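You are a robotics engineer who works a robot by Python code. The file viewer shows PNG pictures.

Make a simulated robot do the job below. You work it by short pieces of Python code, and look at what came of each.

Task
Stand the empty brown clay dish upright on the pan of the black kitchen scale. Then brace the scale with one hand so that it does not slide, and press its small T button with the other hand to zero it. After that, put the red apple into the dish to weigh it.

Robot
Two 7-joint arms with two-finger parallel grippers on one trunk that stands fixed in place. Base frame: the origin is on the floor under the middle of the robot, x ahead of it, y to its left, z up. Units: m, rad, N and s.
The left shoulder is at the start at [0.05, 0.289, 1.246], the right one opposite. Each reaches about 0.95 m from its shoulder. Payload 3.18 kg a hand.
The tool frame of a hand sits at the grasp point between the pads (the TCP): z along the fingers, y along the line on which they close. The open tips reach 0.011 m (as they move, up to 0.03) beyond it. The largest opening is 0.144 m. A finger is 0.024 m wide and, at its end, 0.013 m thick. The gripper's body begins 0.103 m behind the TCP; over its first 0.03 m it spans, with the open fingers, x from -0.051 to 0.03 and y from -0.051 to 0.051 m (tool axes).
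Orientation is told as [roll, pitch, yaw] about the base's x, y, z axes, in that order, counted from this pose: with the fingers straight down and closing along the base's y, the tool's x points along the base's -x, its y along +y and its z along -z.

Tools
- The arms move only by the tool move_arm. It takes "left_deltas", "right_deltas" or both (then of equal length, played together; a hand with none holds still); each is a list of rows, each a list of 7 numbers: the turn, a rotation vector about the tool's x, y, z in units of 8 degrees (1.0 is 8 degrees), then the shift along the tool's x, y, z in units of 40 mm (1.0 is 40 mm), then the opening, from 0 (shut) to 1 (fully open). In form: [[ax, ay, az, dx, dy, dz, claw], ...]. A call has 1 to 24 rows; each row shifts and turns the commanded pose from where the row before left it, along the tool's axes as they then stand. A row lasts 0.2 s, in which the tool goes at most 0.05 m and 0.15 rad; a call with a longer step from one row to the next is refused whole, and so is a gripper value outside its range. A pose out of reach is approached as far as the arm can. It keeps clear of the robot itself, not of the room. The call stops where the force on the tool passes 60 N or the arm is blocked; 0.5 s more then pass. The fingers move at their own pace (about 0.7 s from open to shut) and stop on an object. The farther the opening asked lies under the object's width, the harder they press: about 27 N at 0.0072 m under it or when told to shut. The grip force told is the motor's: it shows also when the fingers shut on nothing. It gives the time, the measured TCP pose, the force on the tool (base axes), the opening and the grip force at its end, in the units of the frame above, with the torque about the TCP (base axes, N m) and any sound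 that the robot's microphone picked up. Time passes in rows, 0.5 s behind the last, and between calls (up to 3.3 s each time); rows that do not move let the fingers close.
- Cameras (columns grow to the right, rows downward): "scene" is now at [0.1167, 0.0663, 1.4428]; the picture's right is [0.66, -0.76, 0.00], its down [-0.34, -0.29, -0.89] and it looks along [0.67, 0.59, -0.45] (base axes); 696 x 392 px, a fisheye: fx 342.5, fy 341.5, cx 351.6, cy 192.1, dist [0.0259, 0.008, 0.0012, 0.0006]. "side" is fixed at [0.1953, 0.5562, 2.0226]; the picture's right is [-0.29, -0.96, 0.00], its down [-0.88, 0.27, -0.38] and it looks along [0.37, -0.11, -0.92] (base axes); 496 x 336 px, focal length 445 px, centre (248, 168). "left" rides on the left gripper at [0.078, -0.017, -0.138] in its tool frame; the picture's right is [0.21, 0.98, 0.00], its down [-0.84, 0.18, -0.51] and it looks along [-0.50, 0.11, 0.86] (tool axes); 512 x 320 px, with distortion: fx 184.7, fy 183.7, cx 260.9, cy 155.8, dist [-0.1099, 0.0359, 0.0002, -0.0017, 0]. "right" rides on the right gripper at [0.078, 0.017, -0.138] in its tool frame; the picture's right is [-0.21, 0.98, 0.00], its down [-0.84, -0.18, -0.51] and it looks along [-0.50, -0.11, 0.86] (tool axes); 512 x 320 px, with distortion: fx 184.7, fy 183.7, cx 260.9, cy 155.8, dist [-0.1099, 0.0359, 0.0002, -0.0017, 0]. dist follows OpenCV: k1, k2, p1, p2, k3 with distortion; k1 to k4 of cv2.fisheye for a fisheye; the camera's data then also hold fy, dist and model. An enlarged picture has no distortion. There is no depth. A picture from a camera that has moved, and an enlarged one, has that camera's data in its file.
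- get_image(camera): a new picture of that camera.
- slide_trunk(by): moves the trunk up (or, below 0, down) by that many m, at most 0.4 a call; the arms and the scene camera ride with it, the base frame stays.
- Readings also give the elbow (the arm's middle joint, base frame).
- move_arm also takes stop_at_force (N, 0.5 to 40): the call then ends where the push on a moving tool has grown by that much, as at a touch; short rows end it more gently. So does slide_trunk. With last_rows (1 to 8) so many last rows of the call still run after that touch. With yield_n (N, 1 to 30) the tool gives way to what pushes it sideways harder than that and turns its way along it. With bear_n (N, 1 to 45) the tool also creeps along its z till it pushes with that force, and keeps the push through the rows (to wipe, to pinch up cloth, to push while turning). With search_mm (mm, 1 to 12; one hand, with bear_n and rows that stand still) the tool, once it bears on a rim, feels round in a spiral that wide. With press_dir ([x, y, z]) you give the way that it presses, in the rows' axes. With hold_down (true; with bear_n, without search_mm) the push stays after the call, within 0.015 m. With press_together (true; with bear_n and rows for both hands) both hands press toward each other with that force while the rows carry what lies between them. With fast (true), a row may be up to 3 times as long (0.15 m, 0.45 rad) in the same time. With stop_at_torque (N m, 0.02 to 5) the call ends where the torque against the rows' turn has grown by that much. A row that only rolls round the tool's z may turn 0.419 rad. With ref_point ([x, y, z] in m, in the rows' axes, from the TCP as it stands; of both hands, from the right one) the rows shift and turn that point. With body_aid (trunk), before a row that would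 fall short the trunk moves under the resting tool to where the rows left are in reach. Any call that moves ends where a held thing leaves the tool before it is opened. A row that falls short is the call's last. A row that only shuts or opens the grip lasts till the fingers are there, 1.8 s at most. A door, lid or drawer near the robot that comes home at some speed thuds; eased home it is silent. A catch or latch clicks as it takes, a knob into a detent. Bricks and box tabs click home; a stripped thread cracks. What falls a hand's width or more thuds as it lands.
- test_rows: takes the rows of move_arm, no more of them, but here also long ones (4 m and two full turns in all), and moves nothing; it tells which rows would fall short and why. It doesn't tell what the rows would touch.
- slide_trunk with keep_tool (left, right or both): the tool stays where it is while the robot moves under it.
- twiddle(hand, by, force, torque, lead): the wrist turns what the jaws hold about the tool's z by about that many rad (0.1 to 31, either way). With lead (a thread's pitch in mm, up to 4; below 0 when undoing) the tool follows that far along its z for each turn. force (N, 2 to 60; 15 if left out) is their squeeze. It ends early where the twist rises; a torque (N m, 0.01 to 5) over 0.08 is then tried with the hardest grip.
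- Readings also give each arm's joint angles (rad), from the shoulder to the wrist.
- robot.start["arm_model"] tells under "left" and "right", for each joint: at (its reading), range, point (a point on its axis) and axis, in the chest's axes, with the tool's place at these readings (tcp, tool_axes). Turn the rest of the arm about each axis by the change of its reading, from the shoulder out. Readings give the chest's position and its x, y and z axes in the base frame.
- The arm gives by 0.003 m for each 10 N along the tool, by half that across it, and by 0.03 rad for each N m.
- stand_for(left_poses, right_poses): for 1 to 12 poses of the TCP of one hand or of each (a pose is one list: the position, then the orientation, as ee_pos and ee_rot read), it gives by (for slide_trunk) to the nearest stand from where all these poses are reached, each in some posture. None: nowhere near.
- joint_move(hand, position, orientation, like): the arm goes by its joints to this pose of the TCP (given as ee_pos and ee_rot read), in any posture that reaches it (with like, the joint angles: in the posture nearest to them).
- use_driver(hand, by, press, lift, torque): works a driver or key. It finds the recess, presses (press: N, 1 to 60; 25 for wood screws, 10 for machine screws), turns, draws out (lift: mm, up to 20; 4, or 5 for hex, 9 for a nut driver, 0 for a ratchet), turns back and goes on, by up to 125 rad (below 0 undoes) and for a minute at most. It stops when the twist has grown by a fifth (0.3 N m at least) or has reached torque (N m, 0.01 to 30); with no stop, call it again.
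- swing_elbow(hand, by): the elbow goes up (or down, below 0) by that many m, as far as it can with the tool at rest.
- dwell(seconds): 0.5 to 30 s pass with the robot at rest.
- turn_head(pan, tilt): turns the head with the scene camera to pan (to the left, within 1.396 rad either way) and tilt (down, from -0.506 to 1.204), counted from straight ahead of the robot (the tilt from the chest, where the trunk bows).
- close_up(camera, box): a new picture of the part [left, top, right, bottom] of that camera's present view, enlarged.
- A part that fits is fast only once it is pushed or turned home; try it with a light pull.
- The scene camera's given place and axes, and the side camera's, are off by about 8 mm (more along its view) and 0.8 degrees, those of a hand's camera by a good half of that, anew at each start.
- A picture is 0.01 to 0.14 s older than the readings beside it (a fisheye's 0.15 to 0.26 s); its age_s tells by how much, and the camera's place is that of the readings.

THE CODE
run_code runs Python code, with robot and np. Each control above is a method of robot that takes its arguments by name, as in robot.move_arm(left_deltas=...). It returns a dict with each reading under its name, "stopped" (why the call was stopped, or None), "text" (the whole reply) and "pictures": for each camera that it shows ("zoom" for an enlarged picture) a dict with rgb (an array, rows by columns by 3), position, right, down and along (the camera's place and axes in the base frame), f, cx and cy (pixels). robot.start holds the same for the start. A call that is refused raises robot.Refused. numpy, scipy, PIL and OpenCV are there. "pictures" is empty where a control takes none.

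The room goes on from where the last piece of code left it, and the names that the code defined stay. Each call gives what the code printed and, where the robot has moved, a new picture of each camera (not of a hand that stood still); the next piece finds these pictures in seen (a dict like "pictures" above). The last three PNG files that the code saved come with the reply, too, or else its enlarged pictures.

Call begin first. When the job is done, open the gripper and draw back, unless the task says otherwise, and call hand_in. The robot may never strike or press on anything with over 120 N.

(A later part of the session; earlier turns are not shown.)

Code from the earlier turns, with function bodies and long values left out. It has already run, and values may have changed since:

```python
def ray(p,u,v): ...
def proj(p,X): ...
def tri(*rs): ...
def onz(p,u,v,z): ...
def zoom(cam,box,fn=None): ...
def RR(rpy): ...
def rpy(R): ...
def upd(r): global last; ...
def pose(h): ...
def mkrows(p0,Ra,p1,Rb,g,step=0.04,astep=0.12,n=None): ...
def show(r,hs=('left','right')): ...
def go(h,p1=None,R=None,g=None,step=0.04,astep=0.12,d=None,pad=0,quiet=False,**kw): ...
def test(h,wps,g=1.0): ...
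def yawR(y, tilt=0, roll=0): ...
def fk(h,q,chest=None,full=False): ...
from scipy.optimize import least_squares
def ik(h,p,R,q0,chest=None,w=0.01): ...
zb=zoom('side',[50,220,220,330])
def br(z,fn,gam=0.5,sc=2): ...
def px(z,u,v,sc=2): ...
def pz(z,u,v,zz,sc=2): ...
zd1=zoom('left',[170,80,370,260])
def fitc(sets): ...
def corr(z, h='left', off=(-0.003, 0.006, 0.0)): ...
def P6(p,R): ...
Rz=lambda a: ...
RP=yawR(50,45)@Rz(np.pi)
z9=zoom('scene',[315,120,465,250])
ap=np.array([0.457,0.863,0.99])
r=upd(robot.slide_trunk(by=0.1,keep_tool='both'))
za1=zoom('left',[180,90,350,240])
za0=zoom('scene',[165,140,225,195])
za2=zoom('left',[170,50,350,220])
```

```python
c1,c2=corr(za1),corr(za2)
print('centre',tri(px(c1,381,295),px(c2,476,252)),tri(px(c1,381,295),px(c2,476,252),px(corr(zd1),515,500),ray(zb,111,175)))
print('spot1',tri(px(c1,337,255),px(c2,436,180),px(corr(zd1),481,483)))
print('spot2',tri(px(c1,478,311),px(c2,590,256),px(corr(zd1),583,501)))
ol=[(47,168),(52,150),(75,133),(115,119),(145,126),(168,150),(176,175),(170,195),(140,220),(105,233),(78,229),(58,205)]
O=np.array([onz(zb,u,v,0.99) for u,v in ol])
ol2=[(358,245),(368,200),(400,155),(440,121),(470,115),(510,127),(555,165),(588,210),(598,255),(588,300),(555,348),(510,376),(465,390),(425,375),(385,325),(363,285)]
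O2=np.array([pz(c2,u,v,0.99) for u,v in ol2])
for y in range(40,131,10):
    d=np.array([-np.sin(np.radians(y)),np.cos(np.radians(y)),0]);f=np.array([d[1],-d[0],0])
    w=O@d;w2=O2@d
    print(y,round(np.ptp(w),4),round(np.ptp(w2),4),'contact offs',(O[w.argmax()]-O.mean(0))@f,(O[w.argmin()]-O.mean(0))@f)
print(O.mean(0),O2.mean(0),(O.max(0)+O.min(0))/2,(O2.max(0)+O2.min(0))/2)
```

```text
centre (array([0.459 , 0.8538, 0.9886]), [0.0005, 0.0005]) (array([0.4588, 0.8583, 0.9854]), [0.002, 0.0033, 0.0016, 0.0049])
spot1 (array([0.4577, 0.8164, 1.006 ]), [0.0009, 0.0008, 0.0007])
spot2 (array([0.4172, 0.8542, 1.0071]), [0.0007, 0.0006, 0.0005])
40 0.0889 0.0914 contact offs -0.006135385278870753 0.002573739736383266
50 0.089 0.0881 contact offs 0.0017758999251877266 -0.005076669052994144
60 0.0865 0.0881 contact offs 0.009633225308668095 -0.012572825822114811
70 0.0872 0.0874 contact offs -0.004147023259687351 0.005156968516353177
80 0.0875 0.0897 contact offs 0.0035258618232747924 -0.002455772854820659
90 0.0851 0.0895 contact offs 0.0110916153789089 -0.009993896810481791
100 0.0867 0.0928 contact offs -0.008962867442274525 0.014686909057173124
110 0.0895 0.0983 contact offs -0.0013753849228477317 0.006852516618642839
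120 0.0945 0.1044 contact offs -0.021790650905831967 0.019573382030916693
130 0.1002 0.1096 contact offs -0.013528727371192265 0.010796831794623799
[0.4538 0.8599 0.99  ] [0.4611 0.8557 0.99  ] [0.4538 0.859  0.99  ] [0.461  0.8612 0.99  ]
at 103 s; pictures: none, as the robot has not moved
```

```python
RA=yawR(70,12)
ac=np.array([0.458,0.858,0.993])
pa=ac-RA[:,2]*0.010
go('left',pa-RA[:,2]*0.06,RA,step=0.02,quiet=True)
go('left',pa,RA,step=0.008,stop_at_force=4)
upd(robot.dwell(seconds=0.5));print(pa,pose('left')[0])
za3=zoom('left',[140,50,390,250]);br(za3,'a.png',0.7)
za0=zoom('scene',[145,120,245,200]);br(za0,'b.png',0.7,1)
```

```text
left t 106.6 p [0.4564 0.8582 1.0015] rot [ 0.    -0.212  1.226] F [0.2, 0.2, -0.2] T [0.03, 0.03, -0.04] w 0.1439 gf 0.0 elb [0.1445, 0.6391, 1.2444] q [1.33, 1.384, -1.29, 0.958, -2.314, 1.723, -2.864]
  >> left joints allow a turn about the tool's z of: [0.175, -5.934]
[0.4573 0.856  1.0028] [0.4561 0.8581 1.0015]
at 107 s; pictures: scene, left, side, a.png, b.png
```

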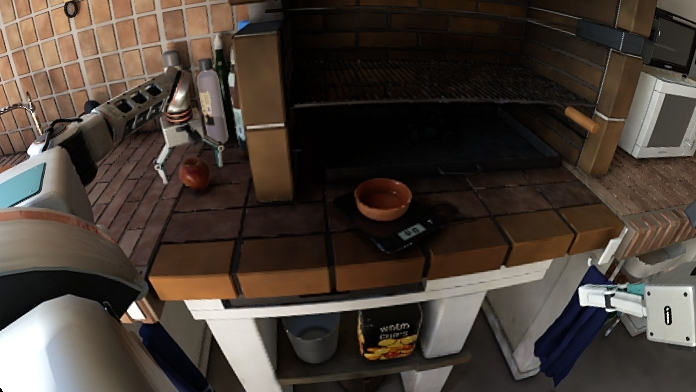

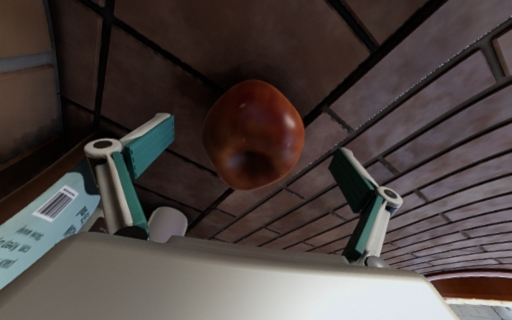

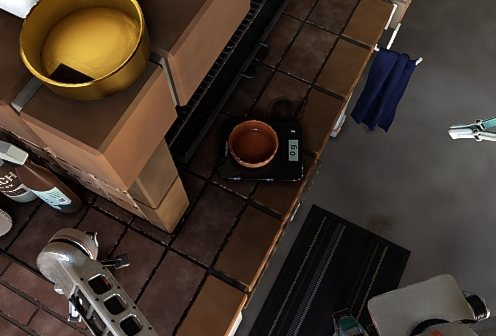

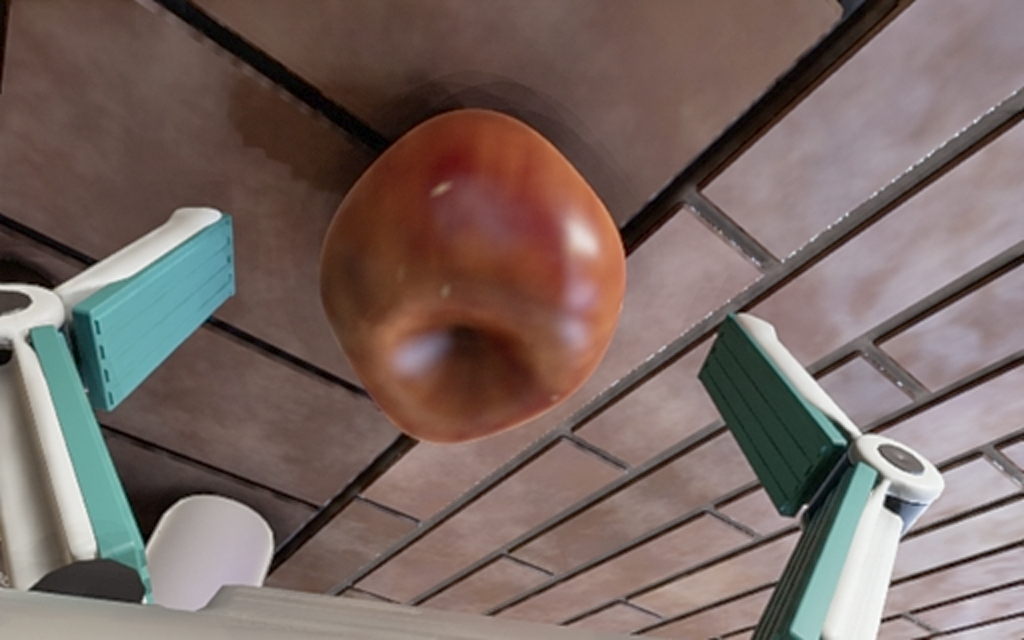

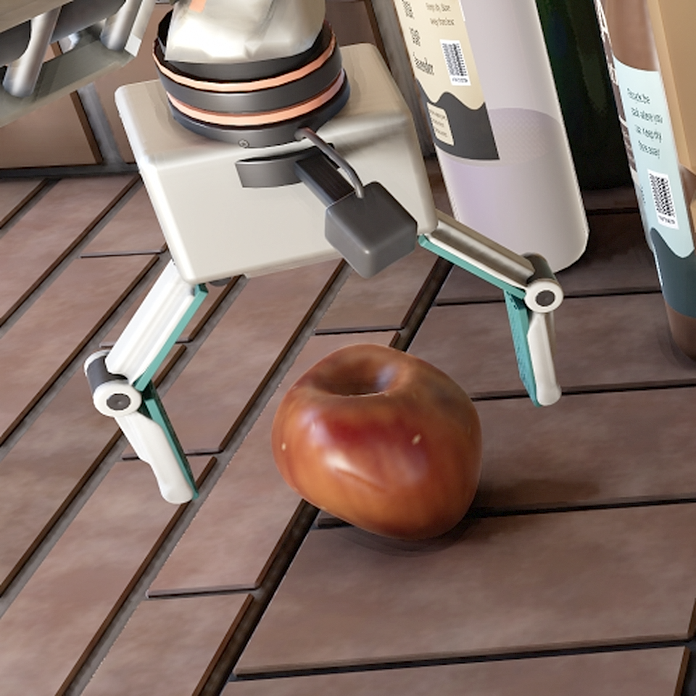

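```python
p0,Ra=pose('left')
X=tri(px(corr(za3),473,275),px(c1,381,295),px(c2,476,252),ray(zb,111,175));print(X,Ra.T@(X[0]-p0))
go('left',pa,RA,g=0.75,quiet=True)
go('left',g=0.66,pad=1)
go('left',g=0.60,pad=1)
za3=zoom('left',[140,50,390,250]);br(za3,'a.png',0.7)
za0=zoom('scene',[145,120,245,200]);br(za0,'b.png',0.7,1)
```

```text
(array([0.4603, 0.8603, 0.9794]), [0.002, 0.0029, 0.0024, 0.0047]) [ 0.0012 -0.0032  0.0223]
left t 108.8 p [0.4573 0.8574 1.0026] rot [ 0.001 -0.212  1.218] F [0.2, -0.1, 1.0] T [0.05, -0.01, 0.02] w 0.0947 gf 0.1 elb [0.1472, 0.641, 1.2464] q [1.332, 1.384, -1.29, 0.967, -2.316, 1.726, -2.868]
  >> left joints allow a turn about the tool's z of: [0.175, -5.934]
left t 109.6 p [0.4572 0.8575 1.0026] rot [ 0.001 -0.212  1.218] F [-0.4, 0.3, 0.3] T [-0.05, -0.02, 0.04] w 0.0868 gf 0.2 elb [0.1472, 0.641, 1.2464] q [1.332, 1.386, -1.29, 0.969, -2.316, 1.724, -2.866]
  >> left joints allow a turn about the tool's z of: [0.175, -5.934]
at 110 s; pictures: scene, left, side, a.png, b.png
```

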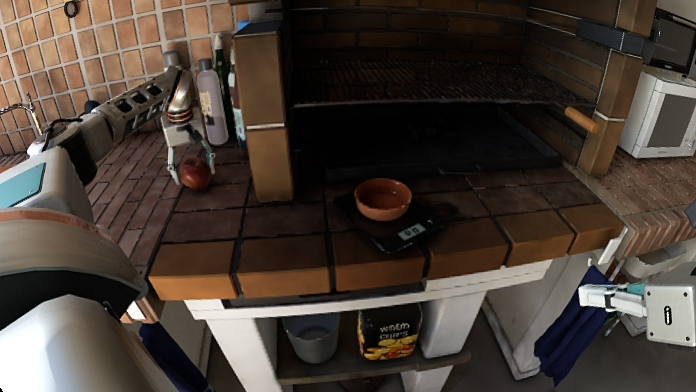

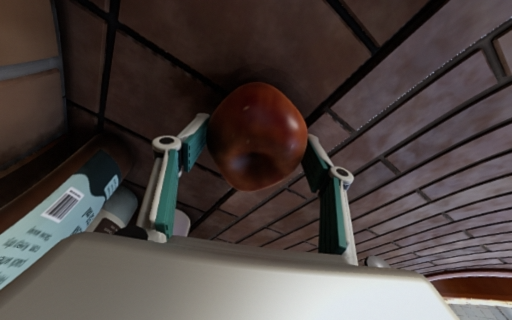

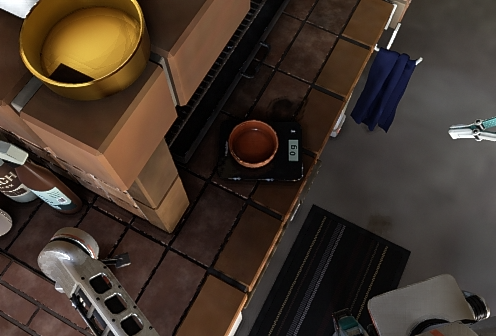

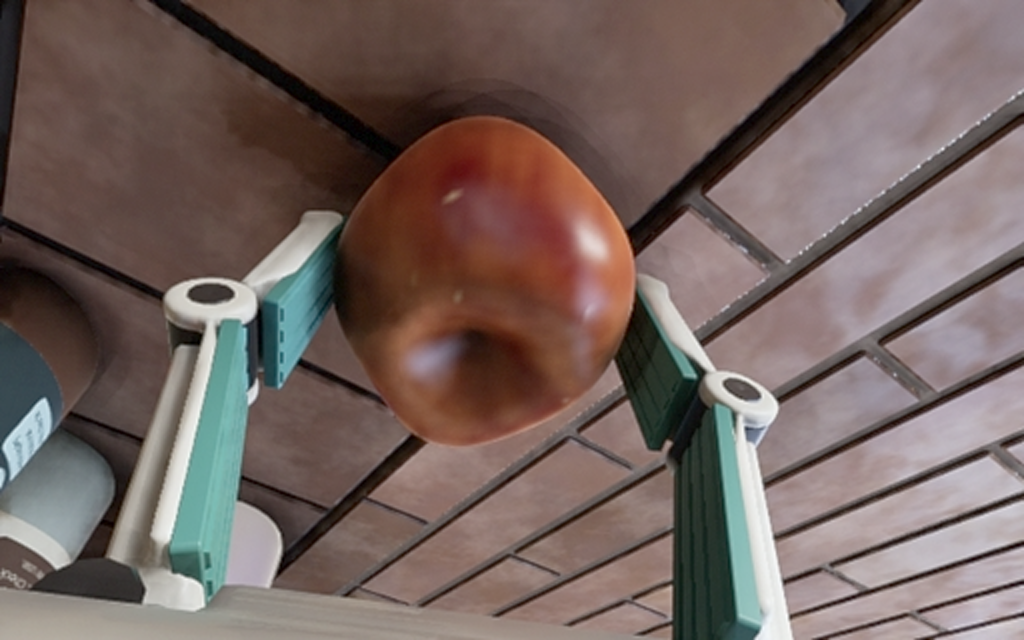

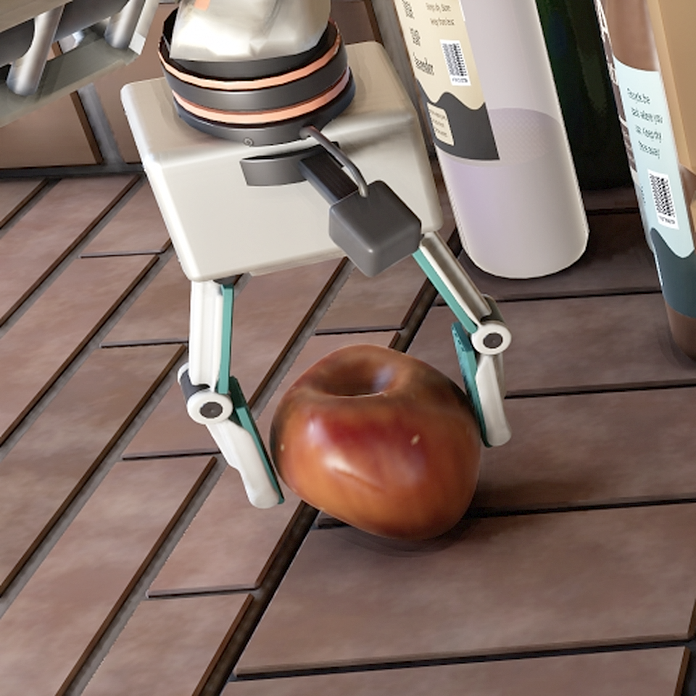

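```python
go('left',d=[0,0,-0.003],R=RA,quiet=True)
r=go('left',g=0.56,pad=2)
w=r['left_grip_width']
if r['left_grip_force']<14:
    r=go('left',g=(w-0.006)/0.144,pad=2)
pickA=pose('left')[0].copy()
```

```text
left t 111.2 p [0.4567 0.8571 1.0003] rot [-0.001 -0.207  1.225] F [0.1, 0.3, 2.7] T [0.02, 0.0, 0.01] w 0.0852 gf 12.9 elb [0.1465, 0.6406, 1.2431] q [1.326, 1.382, -1.29, 0.962, -2.309, 1.724, -2.862]
  >> left joints allow a turn about the tool's z of: [0.175, -5.934]
left t 112.0 p [0.4567 0.8571 1.0003] rot [-0.001 -0.209  1.225] F [0.4, 0.6, 2.4] T [0.03, 0.0, 0.02] w 0.0852 gf 15.2 elb [0.1468, 0.6403, 1.243] q [1.326, 1.382, -1.29, 0.963, -2.311, 1.724, -2.861]
  >> left joints allow a turn about the tool's z of: [0.175, -5.934]
at 112 s; pictures: scene, side
```

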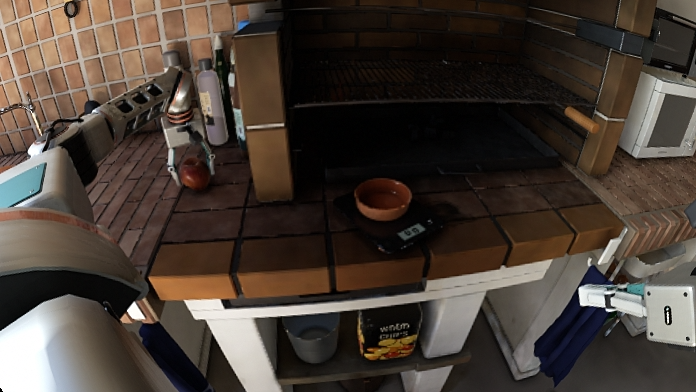

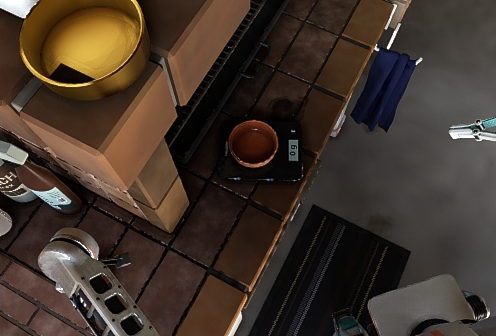

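```python
go('left',g=0.535,pad=1)
go('left',d=[0,0,0.015],step=0.005)
za3=zoom('left',[140,50,390,250]);br(za3,'a.png',0.7)
show(upd(robot.dwell(seconds=2)),['left'])
za4=zoom('left',[140,50,390,250]);br(za4,'c.png',0.7)
za0=zoom('scene',[145,120,245,200]);br(za0,'b.png',0.7,1)
```

```text
left t 112.6 p [0.4567 0.8571 1.0004] rot [-0.001 -0.209  1.225] F [0.0, 1.4, 3.2] T [0.0, 0.02, 0.01] w 0.0847 gf 25.7 elb [0.1468, 0.6403, 1.243] q [1.326, 1.382, -1.29, 0.963, -2.311, 1.724, -2.861]
  >> left joints allow a turn about the tool's z of: [0.175, -5.934]
left t 113.6 p [0.4582 0.8571 1.0135] rot [-0.001 -0.207  1.225] F [0.5, 0.6, -2.9] T [0.01, 0.01, 0.0] w 0.0847 gf 25.2 elb [0.1507, 0.64, 1.2444] q [1.368, 1.379, -1.269, 0.96, -2.37, 1.794, -2.901]
  >> left joints allow a turn about the tool's z of: [0.0, -6.109]
left t 115.6 p [0.4579 0.8571 1.0136] rot [-0.001 -0.207  1.225] F [0.4, 1.1, -2.8] T [0.01, -0.04, 0.03] w 0.0847 gf 25.3 elb [0.1483, 0.6403, 1.2404] q [1.368, 1.381, -1.269, 0.963, -2.37, 1.794, -2.901]
at 116 s; pictures: scene, left, side, a.png, c.png, b.png
```

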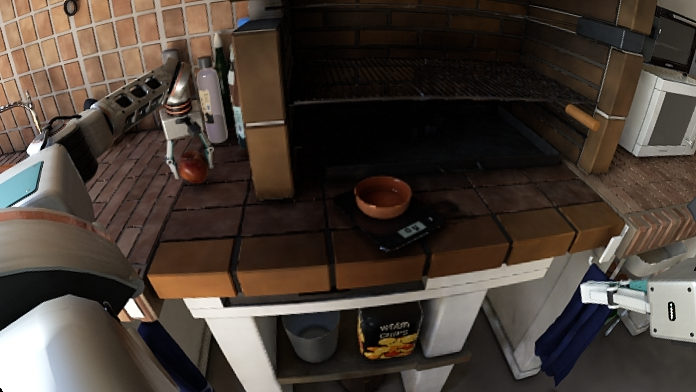

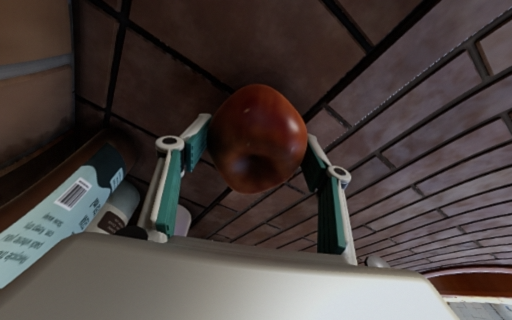

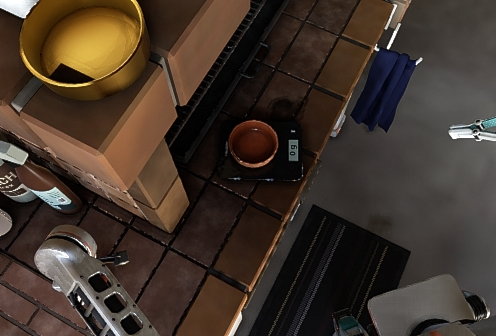

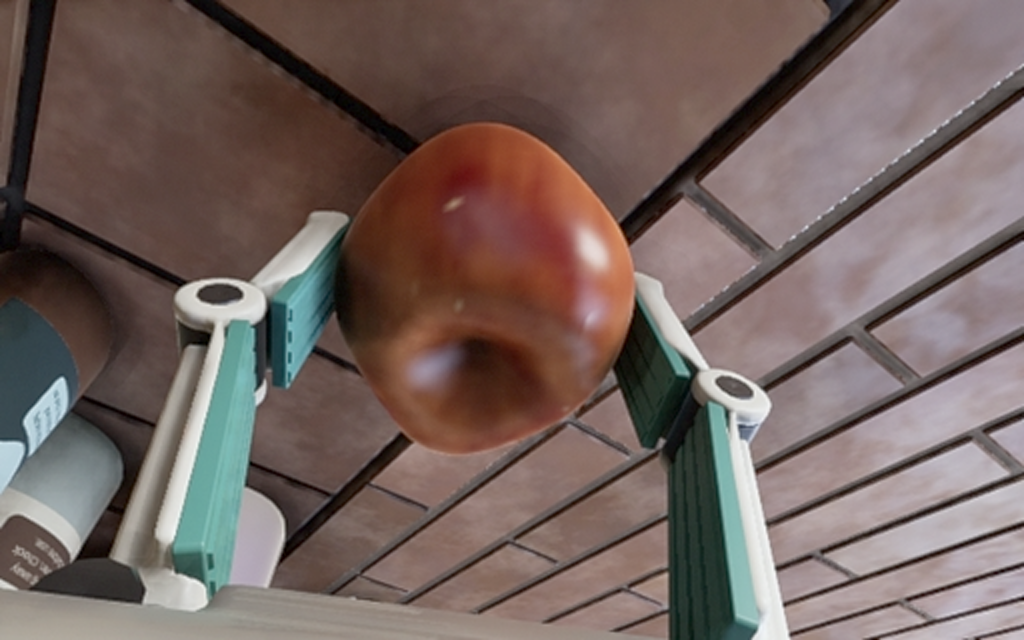

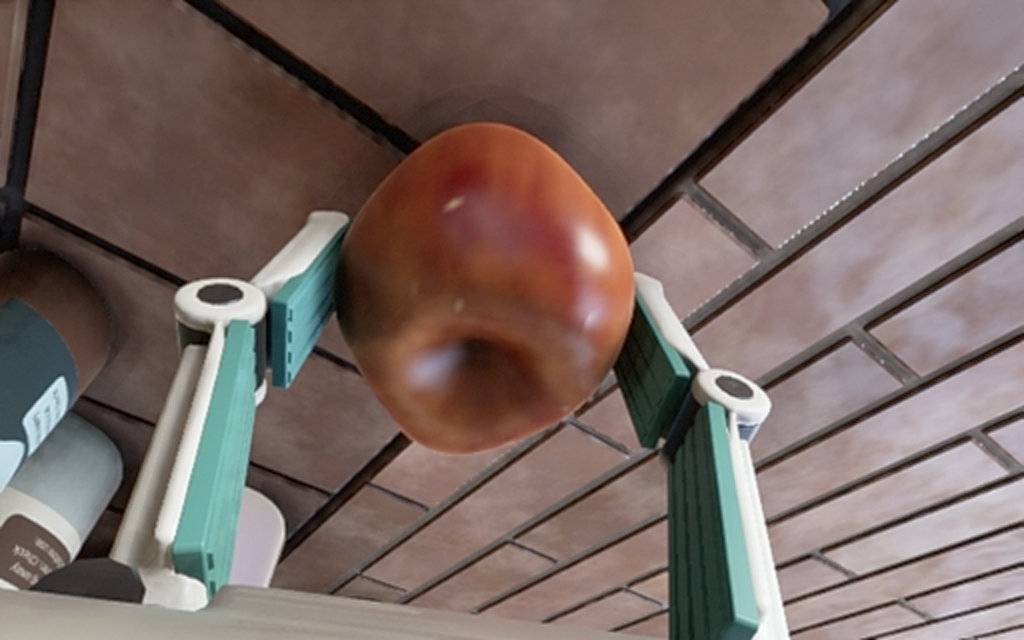

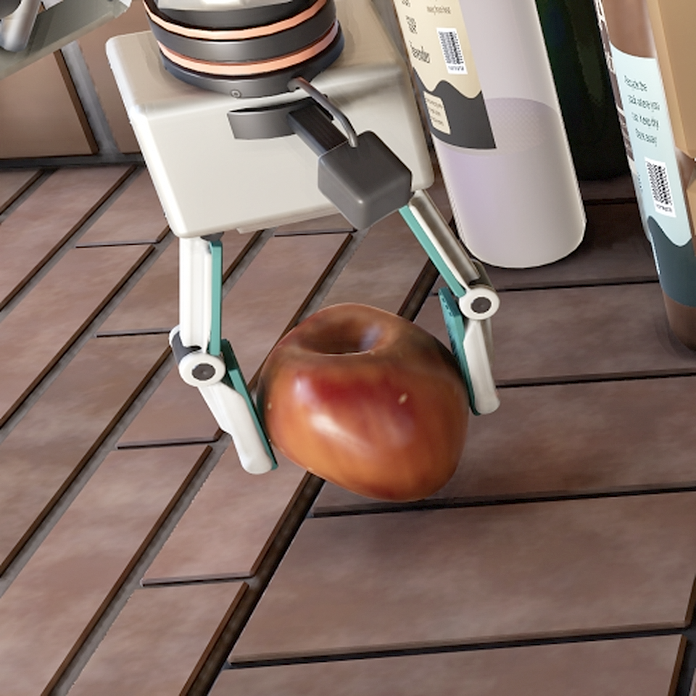

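```python
test('left',[([0.43,0.81,1.035],RA),([0.37,0.65,1.05],RA),([0.53,0.45,1.08],RA),([0.6685,0.39,1.08],RA),([0.6685,0.39,1.02],RA)],g=0.535)
go('left',[0.43,0.81,1.035],RA,step=0.015,quiet=True)
go('left',[0.37,0.65,1.05],RA,step=0.025,quiet=True)
go('left',[0.53,0.45,1.08],RA,step=0.025,quiet=True)
go('left',[0.6685,0.39,1.08],RA,step=0.02)
upd(robot.dwell(seconds=0.5))
za4=zoom('left',[140,20,390,250]);br(za4,'a.png',0.55)
z9=zoom('scene',[320,135,450,260]);br(z9,'b.png',0.55,1)
```

```text
9 every row is in reach
left t 123.7 p [0.668  0.3891 1.0812] rot [-0.001 -0.21   1.22 ] F [-0.4, 0.0, -2.1] T [-0.02, -0.05, 0.01] w 0.0847 gf 25.2 elb [0.3494, 0.494, 1.2841] q [1.67, 0.679, -1.536, 1.239, -2.48, 2.145, -2.129]
  >> left joints allow a turn about the tool's z of: [1.047, -5.236]
at 124 s; pictures: scene, left, side, a.png, b.png
```

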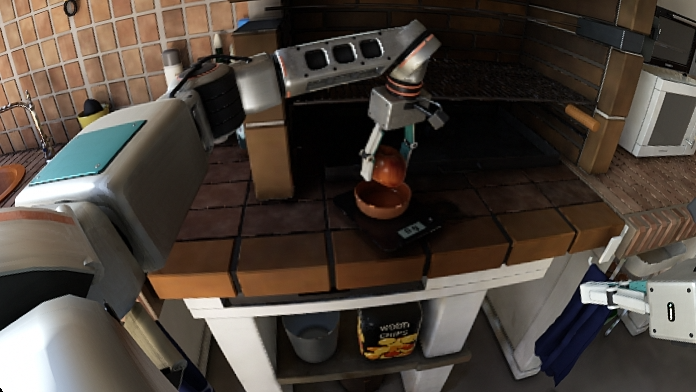

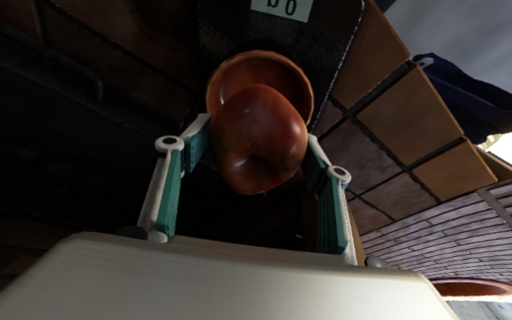

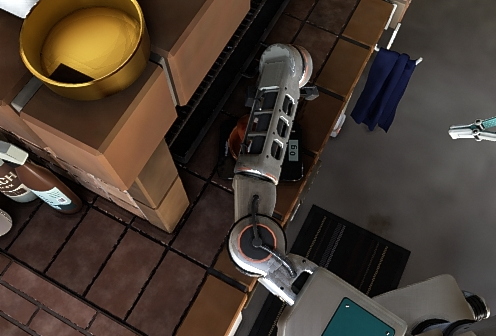

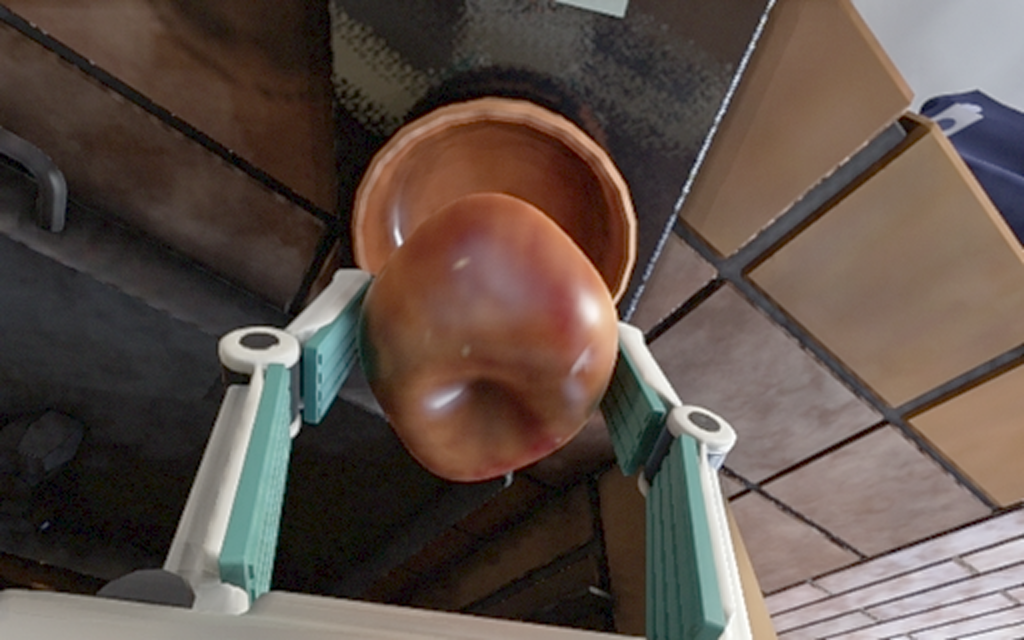

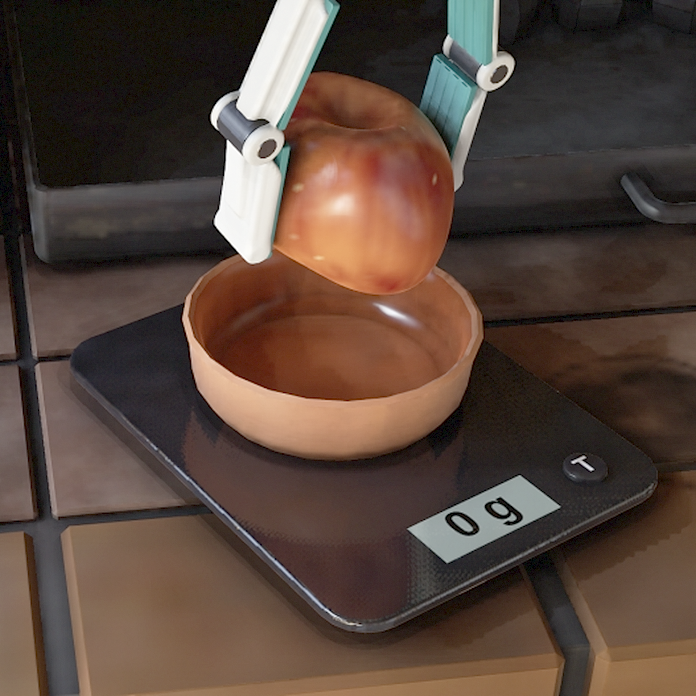

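```python
ca=corr(za4)
rim=[(355,235),(358,190),(385,145),(430,112),(490,97),(545,107),(595,142),(625,185),(636,230),(632,270),(365,270)]
Q=np.array([pz(ca,u,v,1.0035) for u,v in rim])
o=least_squares(lambda x:np.hypot(Q[:,0]-x[0],Q[:,1]-x[1])-x[2],[0.67,0.39,0.06]);print(o.x)
go('left',[0.6685,0.3895,1.040],RA,step=0.01)
upd(robot.dwell(seconds=0.5))
z9=zoom('scene',[320,135,450,260]);br(z9,'a.png',0.55,1)
go('left',[0.6685,0.3895,1.012],RA,step=0.0015,stop_at_force=2.5)
show(upd(robot.dwell(seconds=1)),['left'])
za4=zoom('left',[140,20,390,250]);br(za4,'c.png',0.55)
z9=zoom('scene',[320,135,450,260]);br(z9,'b.png',0.55,1.3)
```

```text
[0.6698 0.3904 0.0624]
left t 125.7 p [0.6688 0.3898 1.0402] rot [ 0.002 -0.208  1.227] F [-0.5, -0.3, -2.8] T [-0.01, 0.0, 0.0] w 0.0847 gf 25.5 elb [0.3516, 0.4919, 1.2633] q [1.599, 0.684, -1.524, 1.248, -2.48, 2.075, -2.072]
  >> left joints allow a turn about the tool's z of: [1.047, -5.236]
STOPPED stopped in row 14 (left hand): the force on the tool changed by as much as was asked; the commanded pose now lies on the row's line, as far along as the tool got
left t 129.5 p [0.6693 0.3908 1.0224] rot [ 0.002 -0.21   1.218] F [-0.3, 0.0, -2.8] T [0.0, 0.01, 0.0] w 0.0847 gf 25.6 elb [0.3513, 0.4957, 1.2553] q [1.567, 0.686, -1.52, 1.253, -2.477, 2.04, -2.053]
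  >> left joints allow a turn about the tool's z of: [1.047, -5.236]
  >> stopped in row 14 (left hand): the force on the tool changed by as much as was asked; the commanded pose now lies on the row's line, as far along as the tool got
left t 130.5 p [0.6694 0.3909 1.0225] rot [ 0.002 -0.21   1.218] F [-0.5, 0.3, -3.1] T [-0.04, 0.03, -0.03] w 0.0847 gf 25.2 elb [0.3513, 0.4957, 1.2553] q [1.567, 0.686, -1.52, 1.253, -2.477, 2.04, -2.053]
at 130 s; pictures: scene, left, side, a.png, c.png, b.png
```

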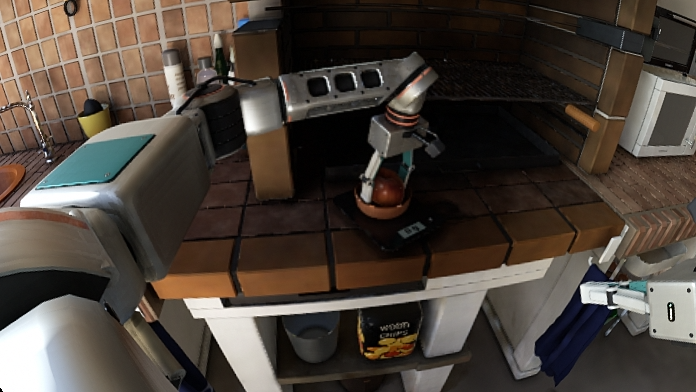

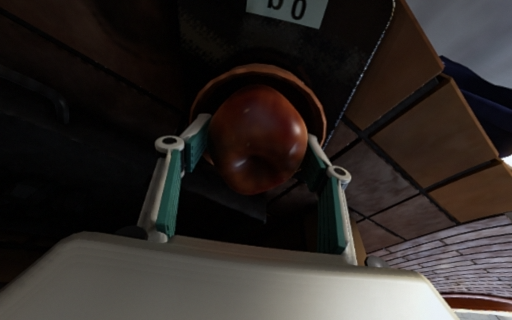

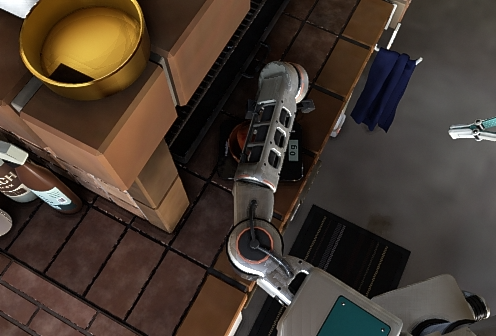

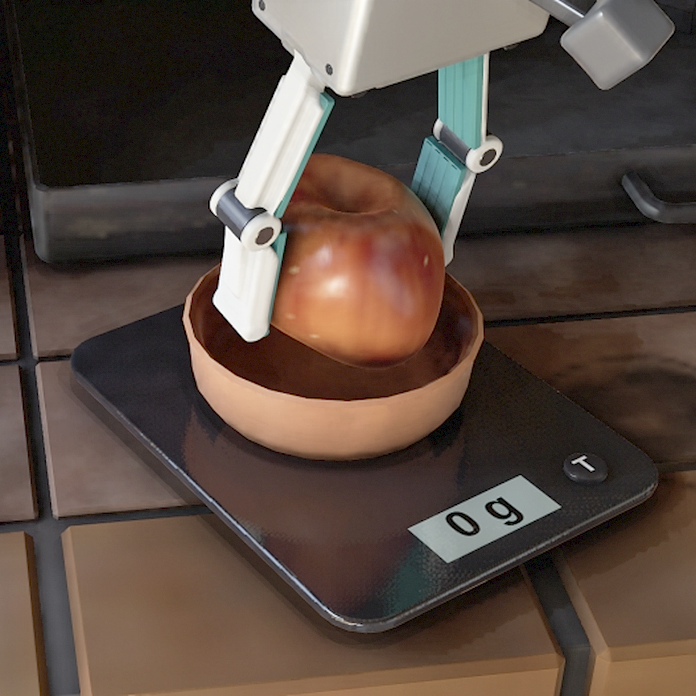

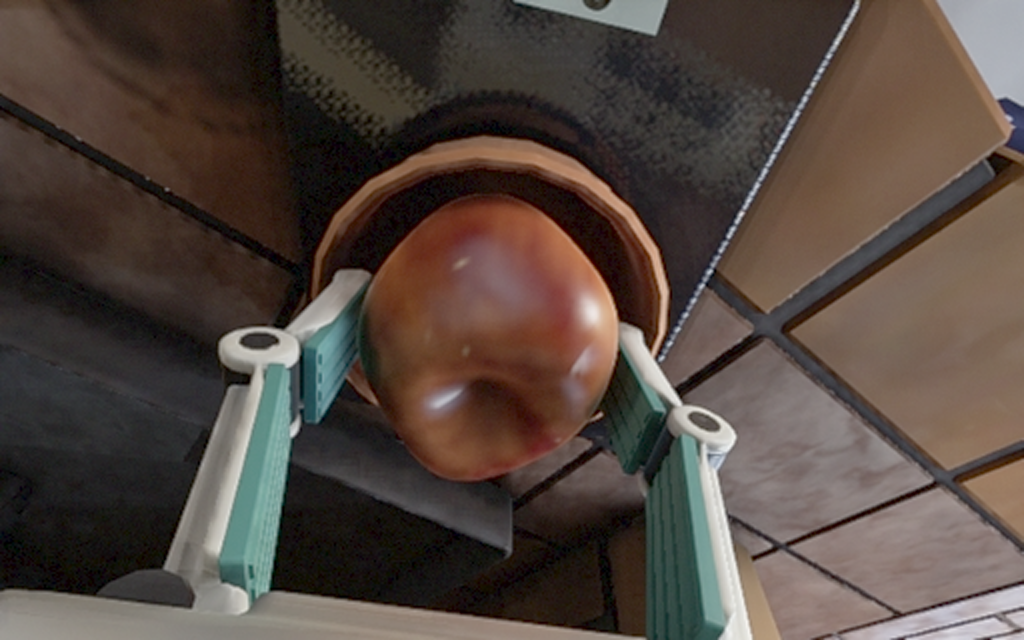

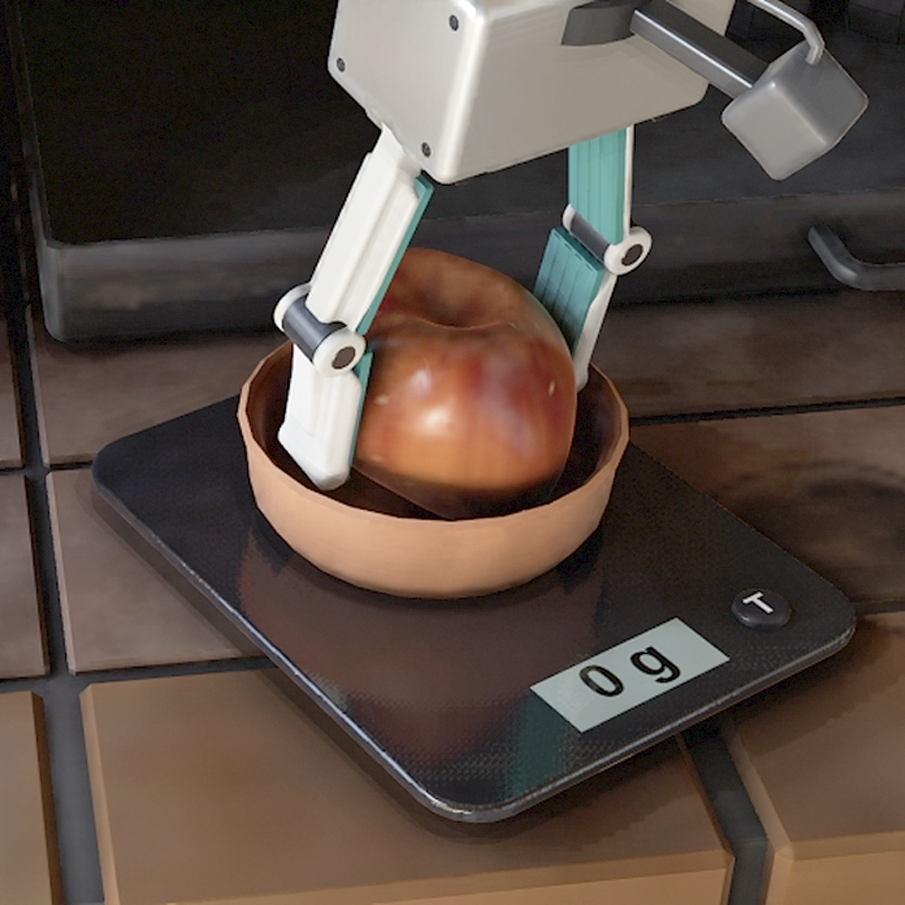

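```python
p0,Ra=pose('left')
pd=[float(x) for x in Ra.T@np.array([0,0,-1.])]
r=upd(robot.move_arm(left_deltas=[[0,0,0,0,0,0,0.535]]*7,bear_n=2.5,press_dir=pd));show(r,['left'])
z9=zoom('scene',[320,135,450,260]);br(z9,'a.png',0.55,1)
go('left',g=0.58,pad=1,quiet=True)
go('left',g=0.63,pad=2)
upd(robot.dwell(seconds=1))
z9=zoom('scene',[320,135,450,260]);br(z9,'b.png',0.55,1)
za4=zoom('left',[140,20,390,250]);br(za4,'c.png',0.55)
```

```text
left t 132.0 p [0.669  0.3905 1.0224] rot [-0.001 -0.21   1.219] F [-0.4, -0.5, 0.0] T [-0.04, -0.05, -0.01] w 0.0847 gf 25.4 elb [0.3515, 0.4956, 1.2552] q [1.567, 0.686, -1.52, 1.255, -2.477, 2.039, -2.051]
  >> left joints allow a turn about the tool's z of: [1.047, -5.236]
left t 134.3 p [0.669 0.391 1.022] rot [ 0.004 -0.204  1.218] F [0.7, 0.4, 0.2] T [0.03, -0.09, -0.04] w 0.0897 gf 0.0 elb [0.3508, 0.4956, 1.2539] q [1.566, 0.686, -1.52, 1.246, -2.47, 2.04, -2.058]
  >> left joints allow a turn about the tool's z of: [1.047, -5.236]
at 135 s; pictures: scene, left, side, a.png, b.png, c.png
```

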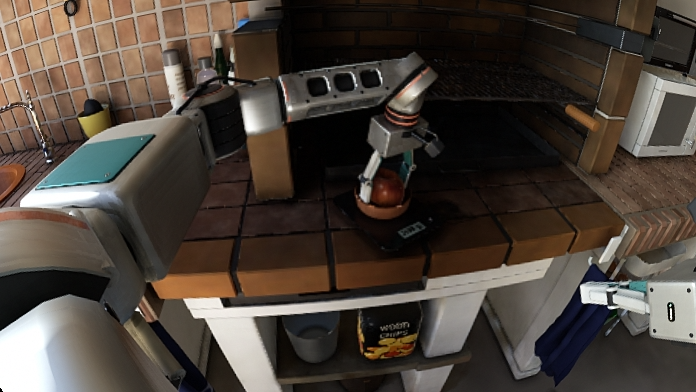

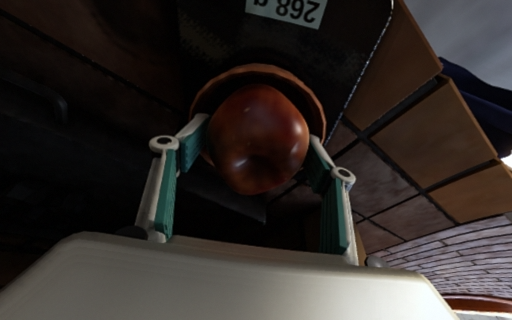

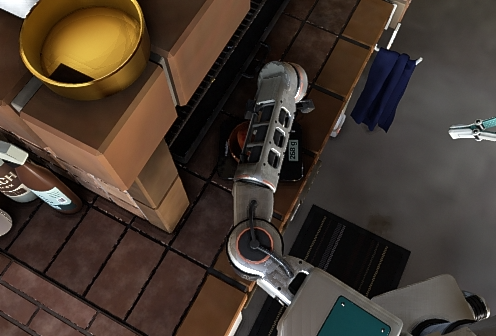

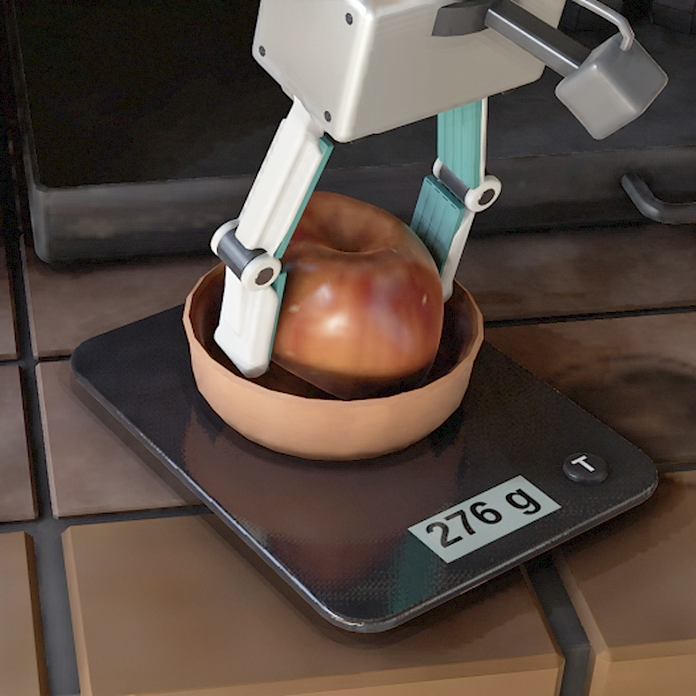

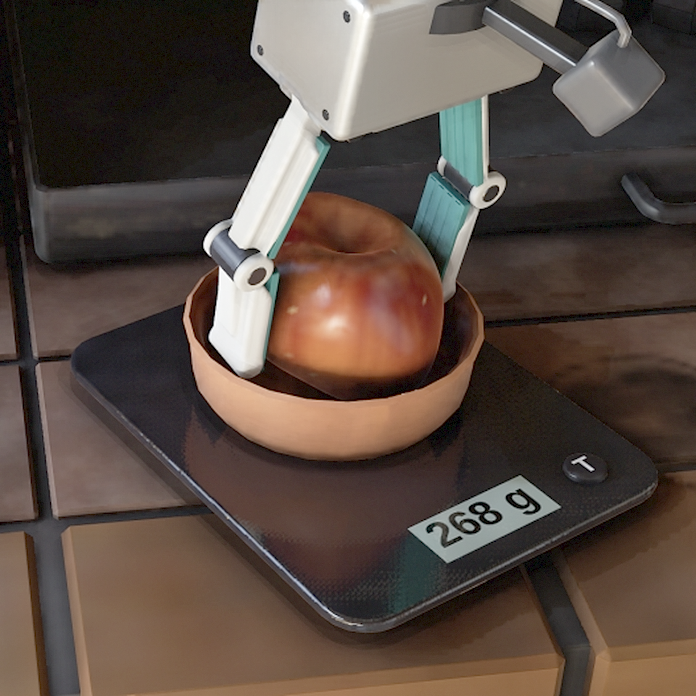

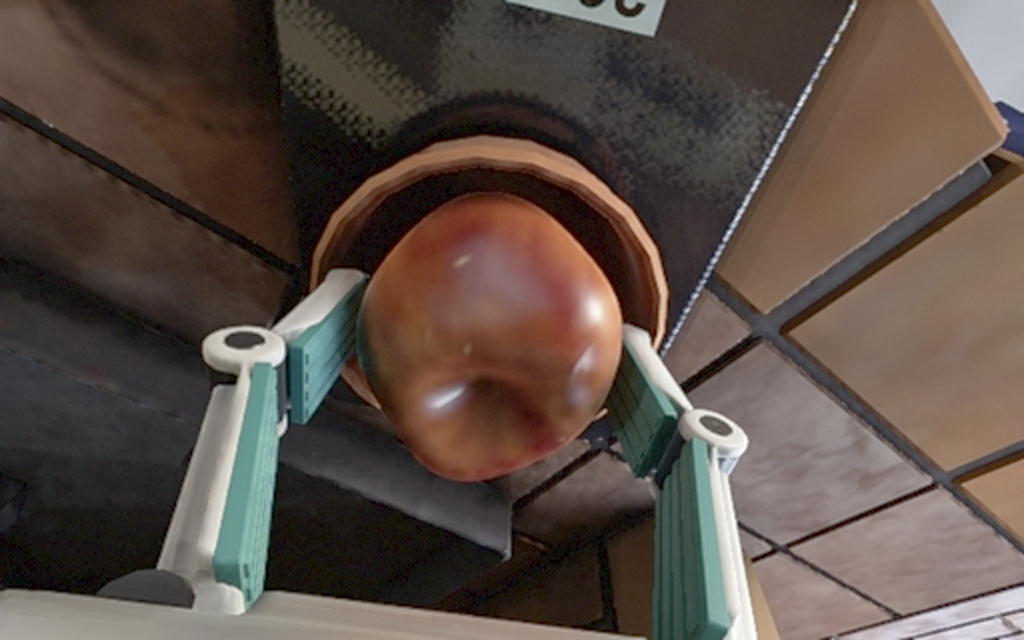

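```python
go('left',d=[0,0,0.012],step=0.004,quiet=True)
go('left',g=0.85,pad=1,quiet=True)
go('left',d=[-0.005,-0.015,0.07],g=1.0,step=0.015,quiet=True)
go('left',[0.50,0.33,1.14],yawR(60,5),step=0.03,quiet=True)
go('left',[0.36,0.40,1.15],yawR(60,5),step=0.03)
go('right',[0.44,-0.12,1.14],RP,g=1.0,pad=3)
z9=zoom('scene',[320,135,450,260])
show(upd(robot.dwell(seconds=4)))
z9=zoom('scene',[320,135,450,260]);br(z9,'a.png',0.55,1)
zs=zoom('side',[200,100,340,200]);br(zs,'b.png',0.6)
zs=zoom('side',[0,120,250,336]);br(zs,'c.png',0.7)
```

```text
left t 142.6 p [0.3611 0.4003 1.1526] rot [ 0.001 -0.087  1.047] F [-0.7, -0.6, 0.8] T [-0.03, 0.02, 0.02] w 0.1441 gf 0.1 elb [0.1556, 0.6335, 1.2892] q [1.936, 1.333, -1.436, 2.276, -2.218, 2.471, -2.073]
  >> left joints allow a turn about the tool's z of: [0.873, -5.236]
right t 144.2 p [ 0.4415 -0.1187  1.1402] rot [ 0.007  0.787 -2.269] F [0.2, 0.6, -0.2] T [-0.01, -0.02, -0.04] w 0.1436 gf 0.0 elb [0.2717, -0.5785, 1.2355] q [1.468, 0.991, -1.175, 2.485, -2.229, 1.384, 0.286]
  >> right joints allow a turn about the tool's z of: [3.316, -3.491]
left t 148.2 p [0.3611 0.4003 1.1527] rot [ 0.    -0.084  1.049] F [-0.1, 0.2, -0.5] T [-0.01, 0.01, 0.01] w 0.1441 gf 0.1 elb [0.1565, 0.6355, 1.2884] q [1.937, 1.332, -1.44, 2.274, -2.22, 2.475, -2.073]
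right t 148.2 p [ 0.4414 -0.119   1.1403] rot [ 0.007  0.787 -2.269] F [0.4, 1.2, 0.1] T [0.0, 0.0, 0.01] w 0.1436 gf 0.1 elb [0.2717, -0.5785, 1.2355] q [1.468, 0.991, -1.175, 2.485, -2.229, 1.382, 0.286]
at 148 s; pictures: scene, right, left, side, a.png, b.png, c.png
```

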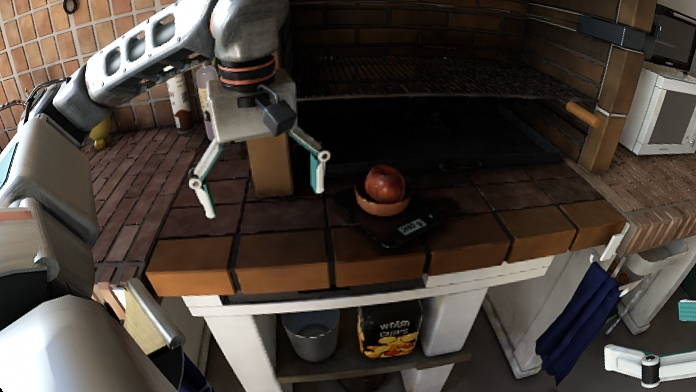

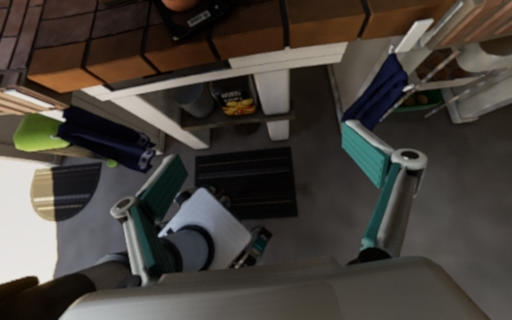

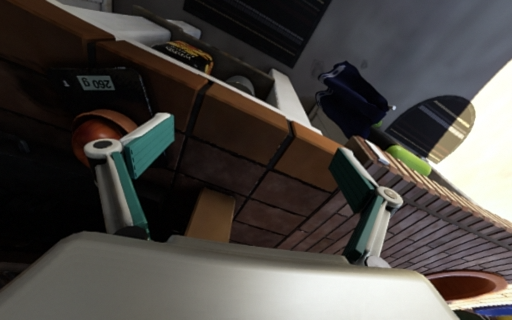

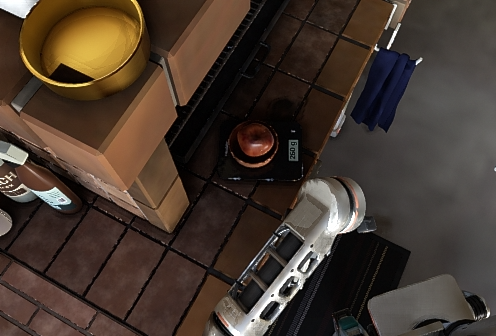

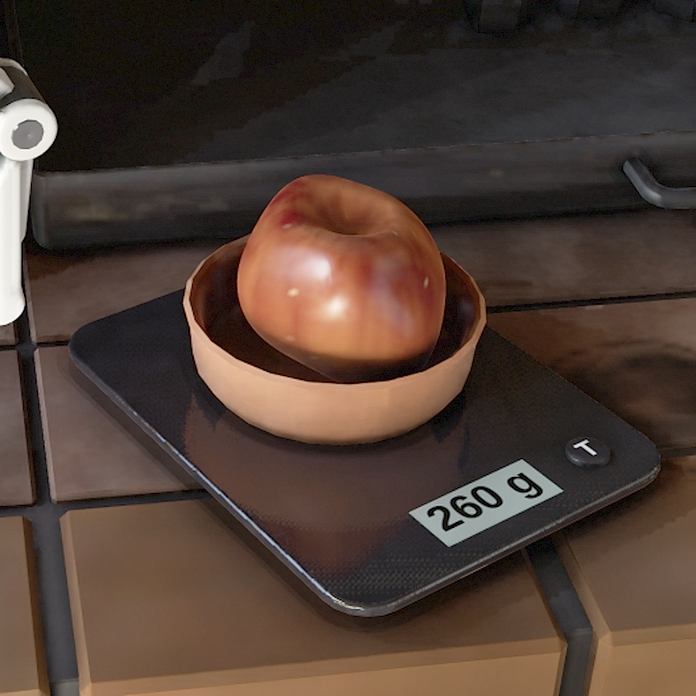

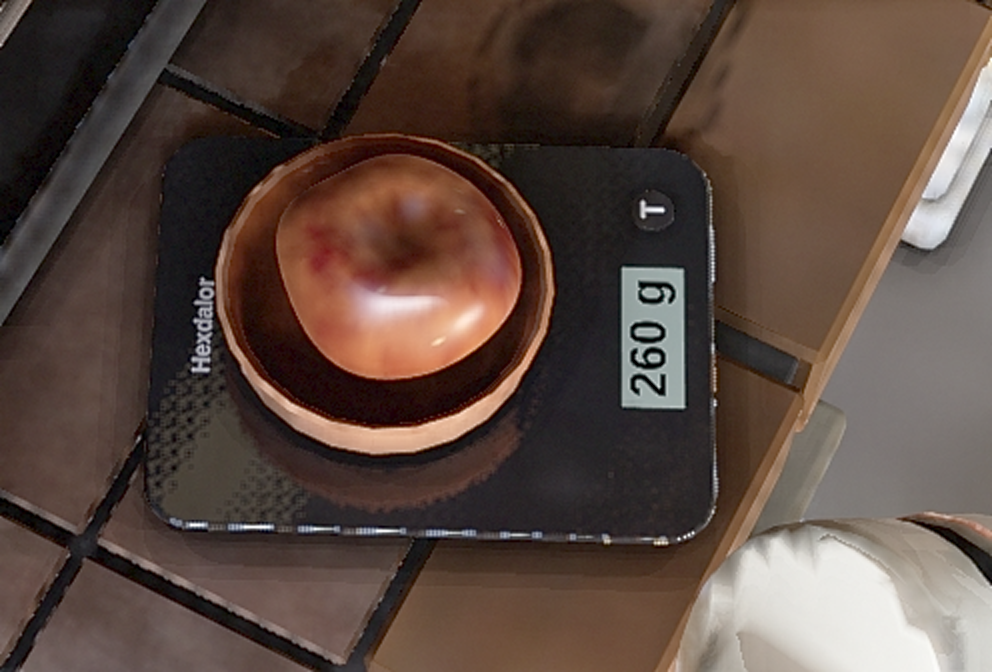

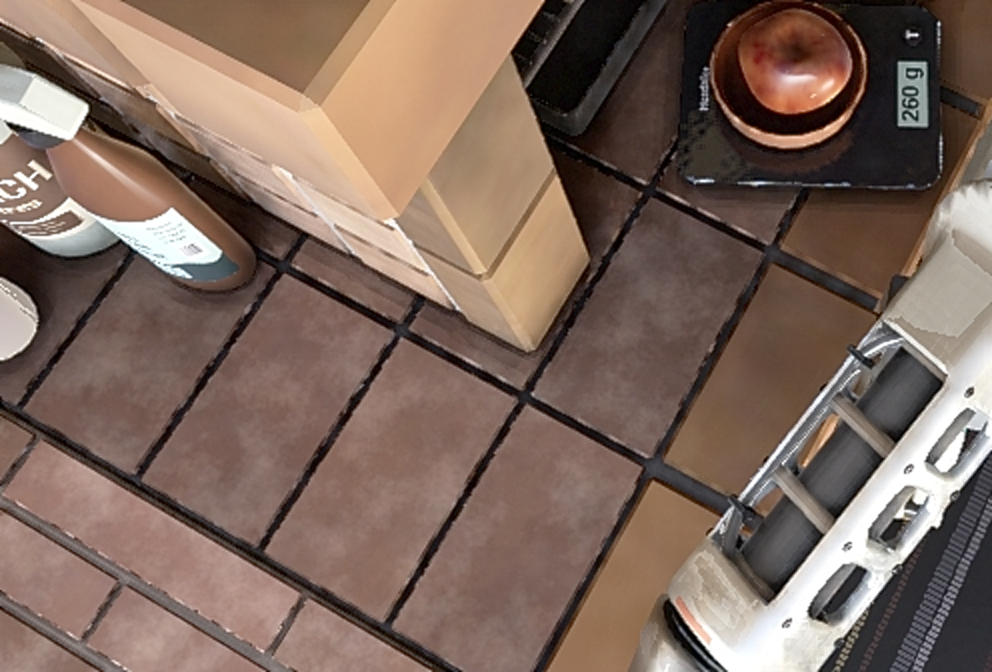

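Request:
hand_in()

```text
Handed in.
```

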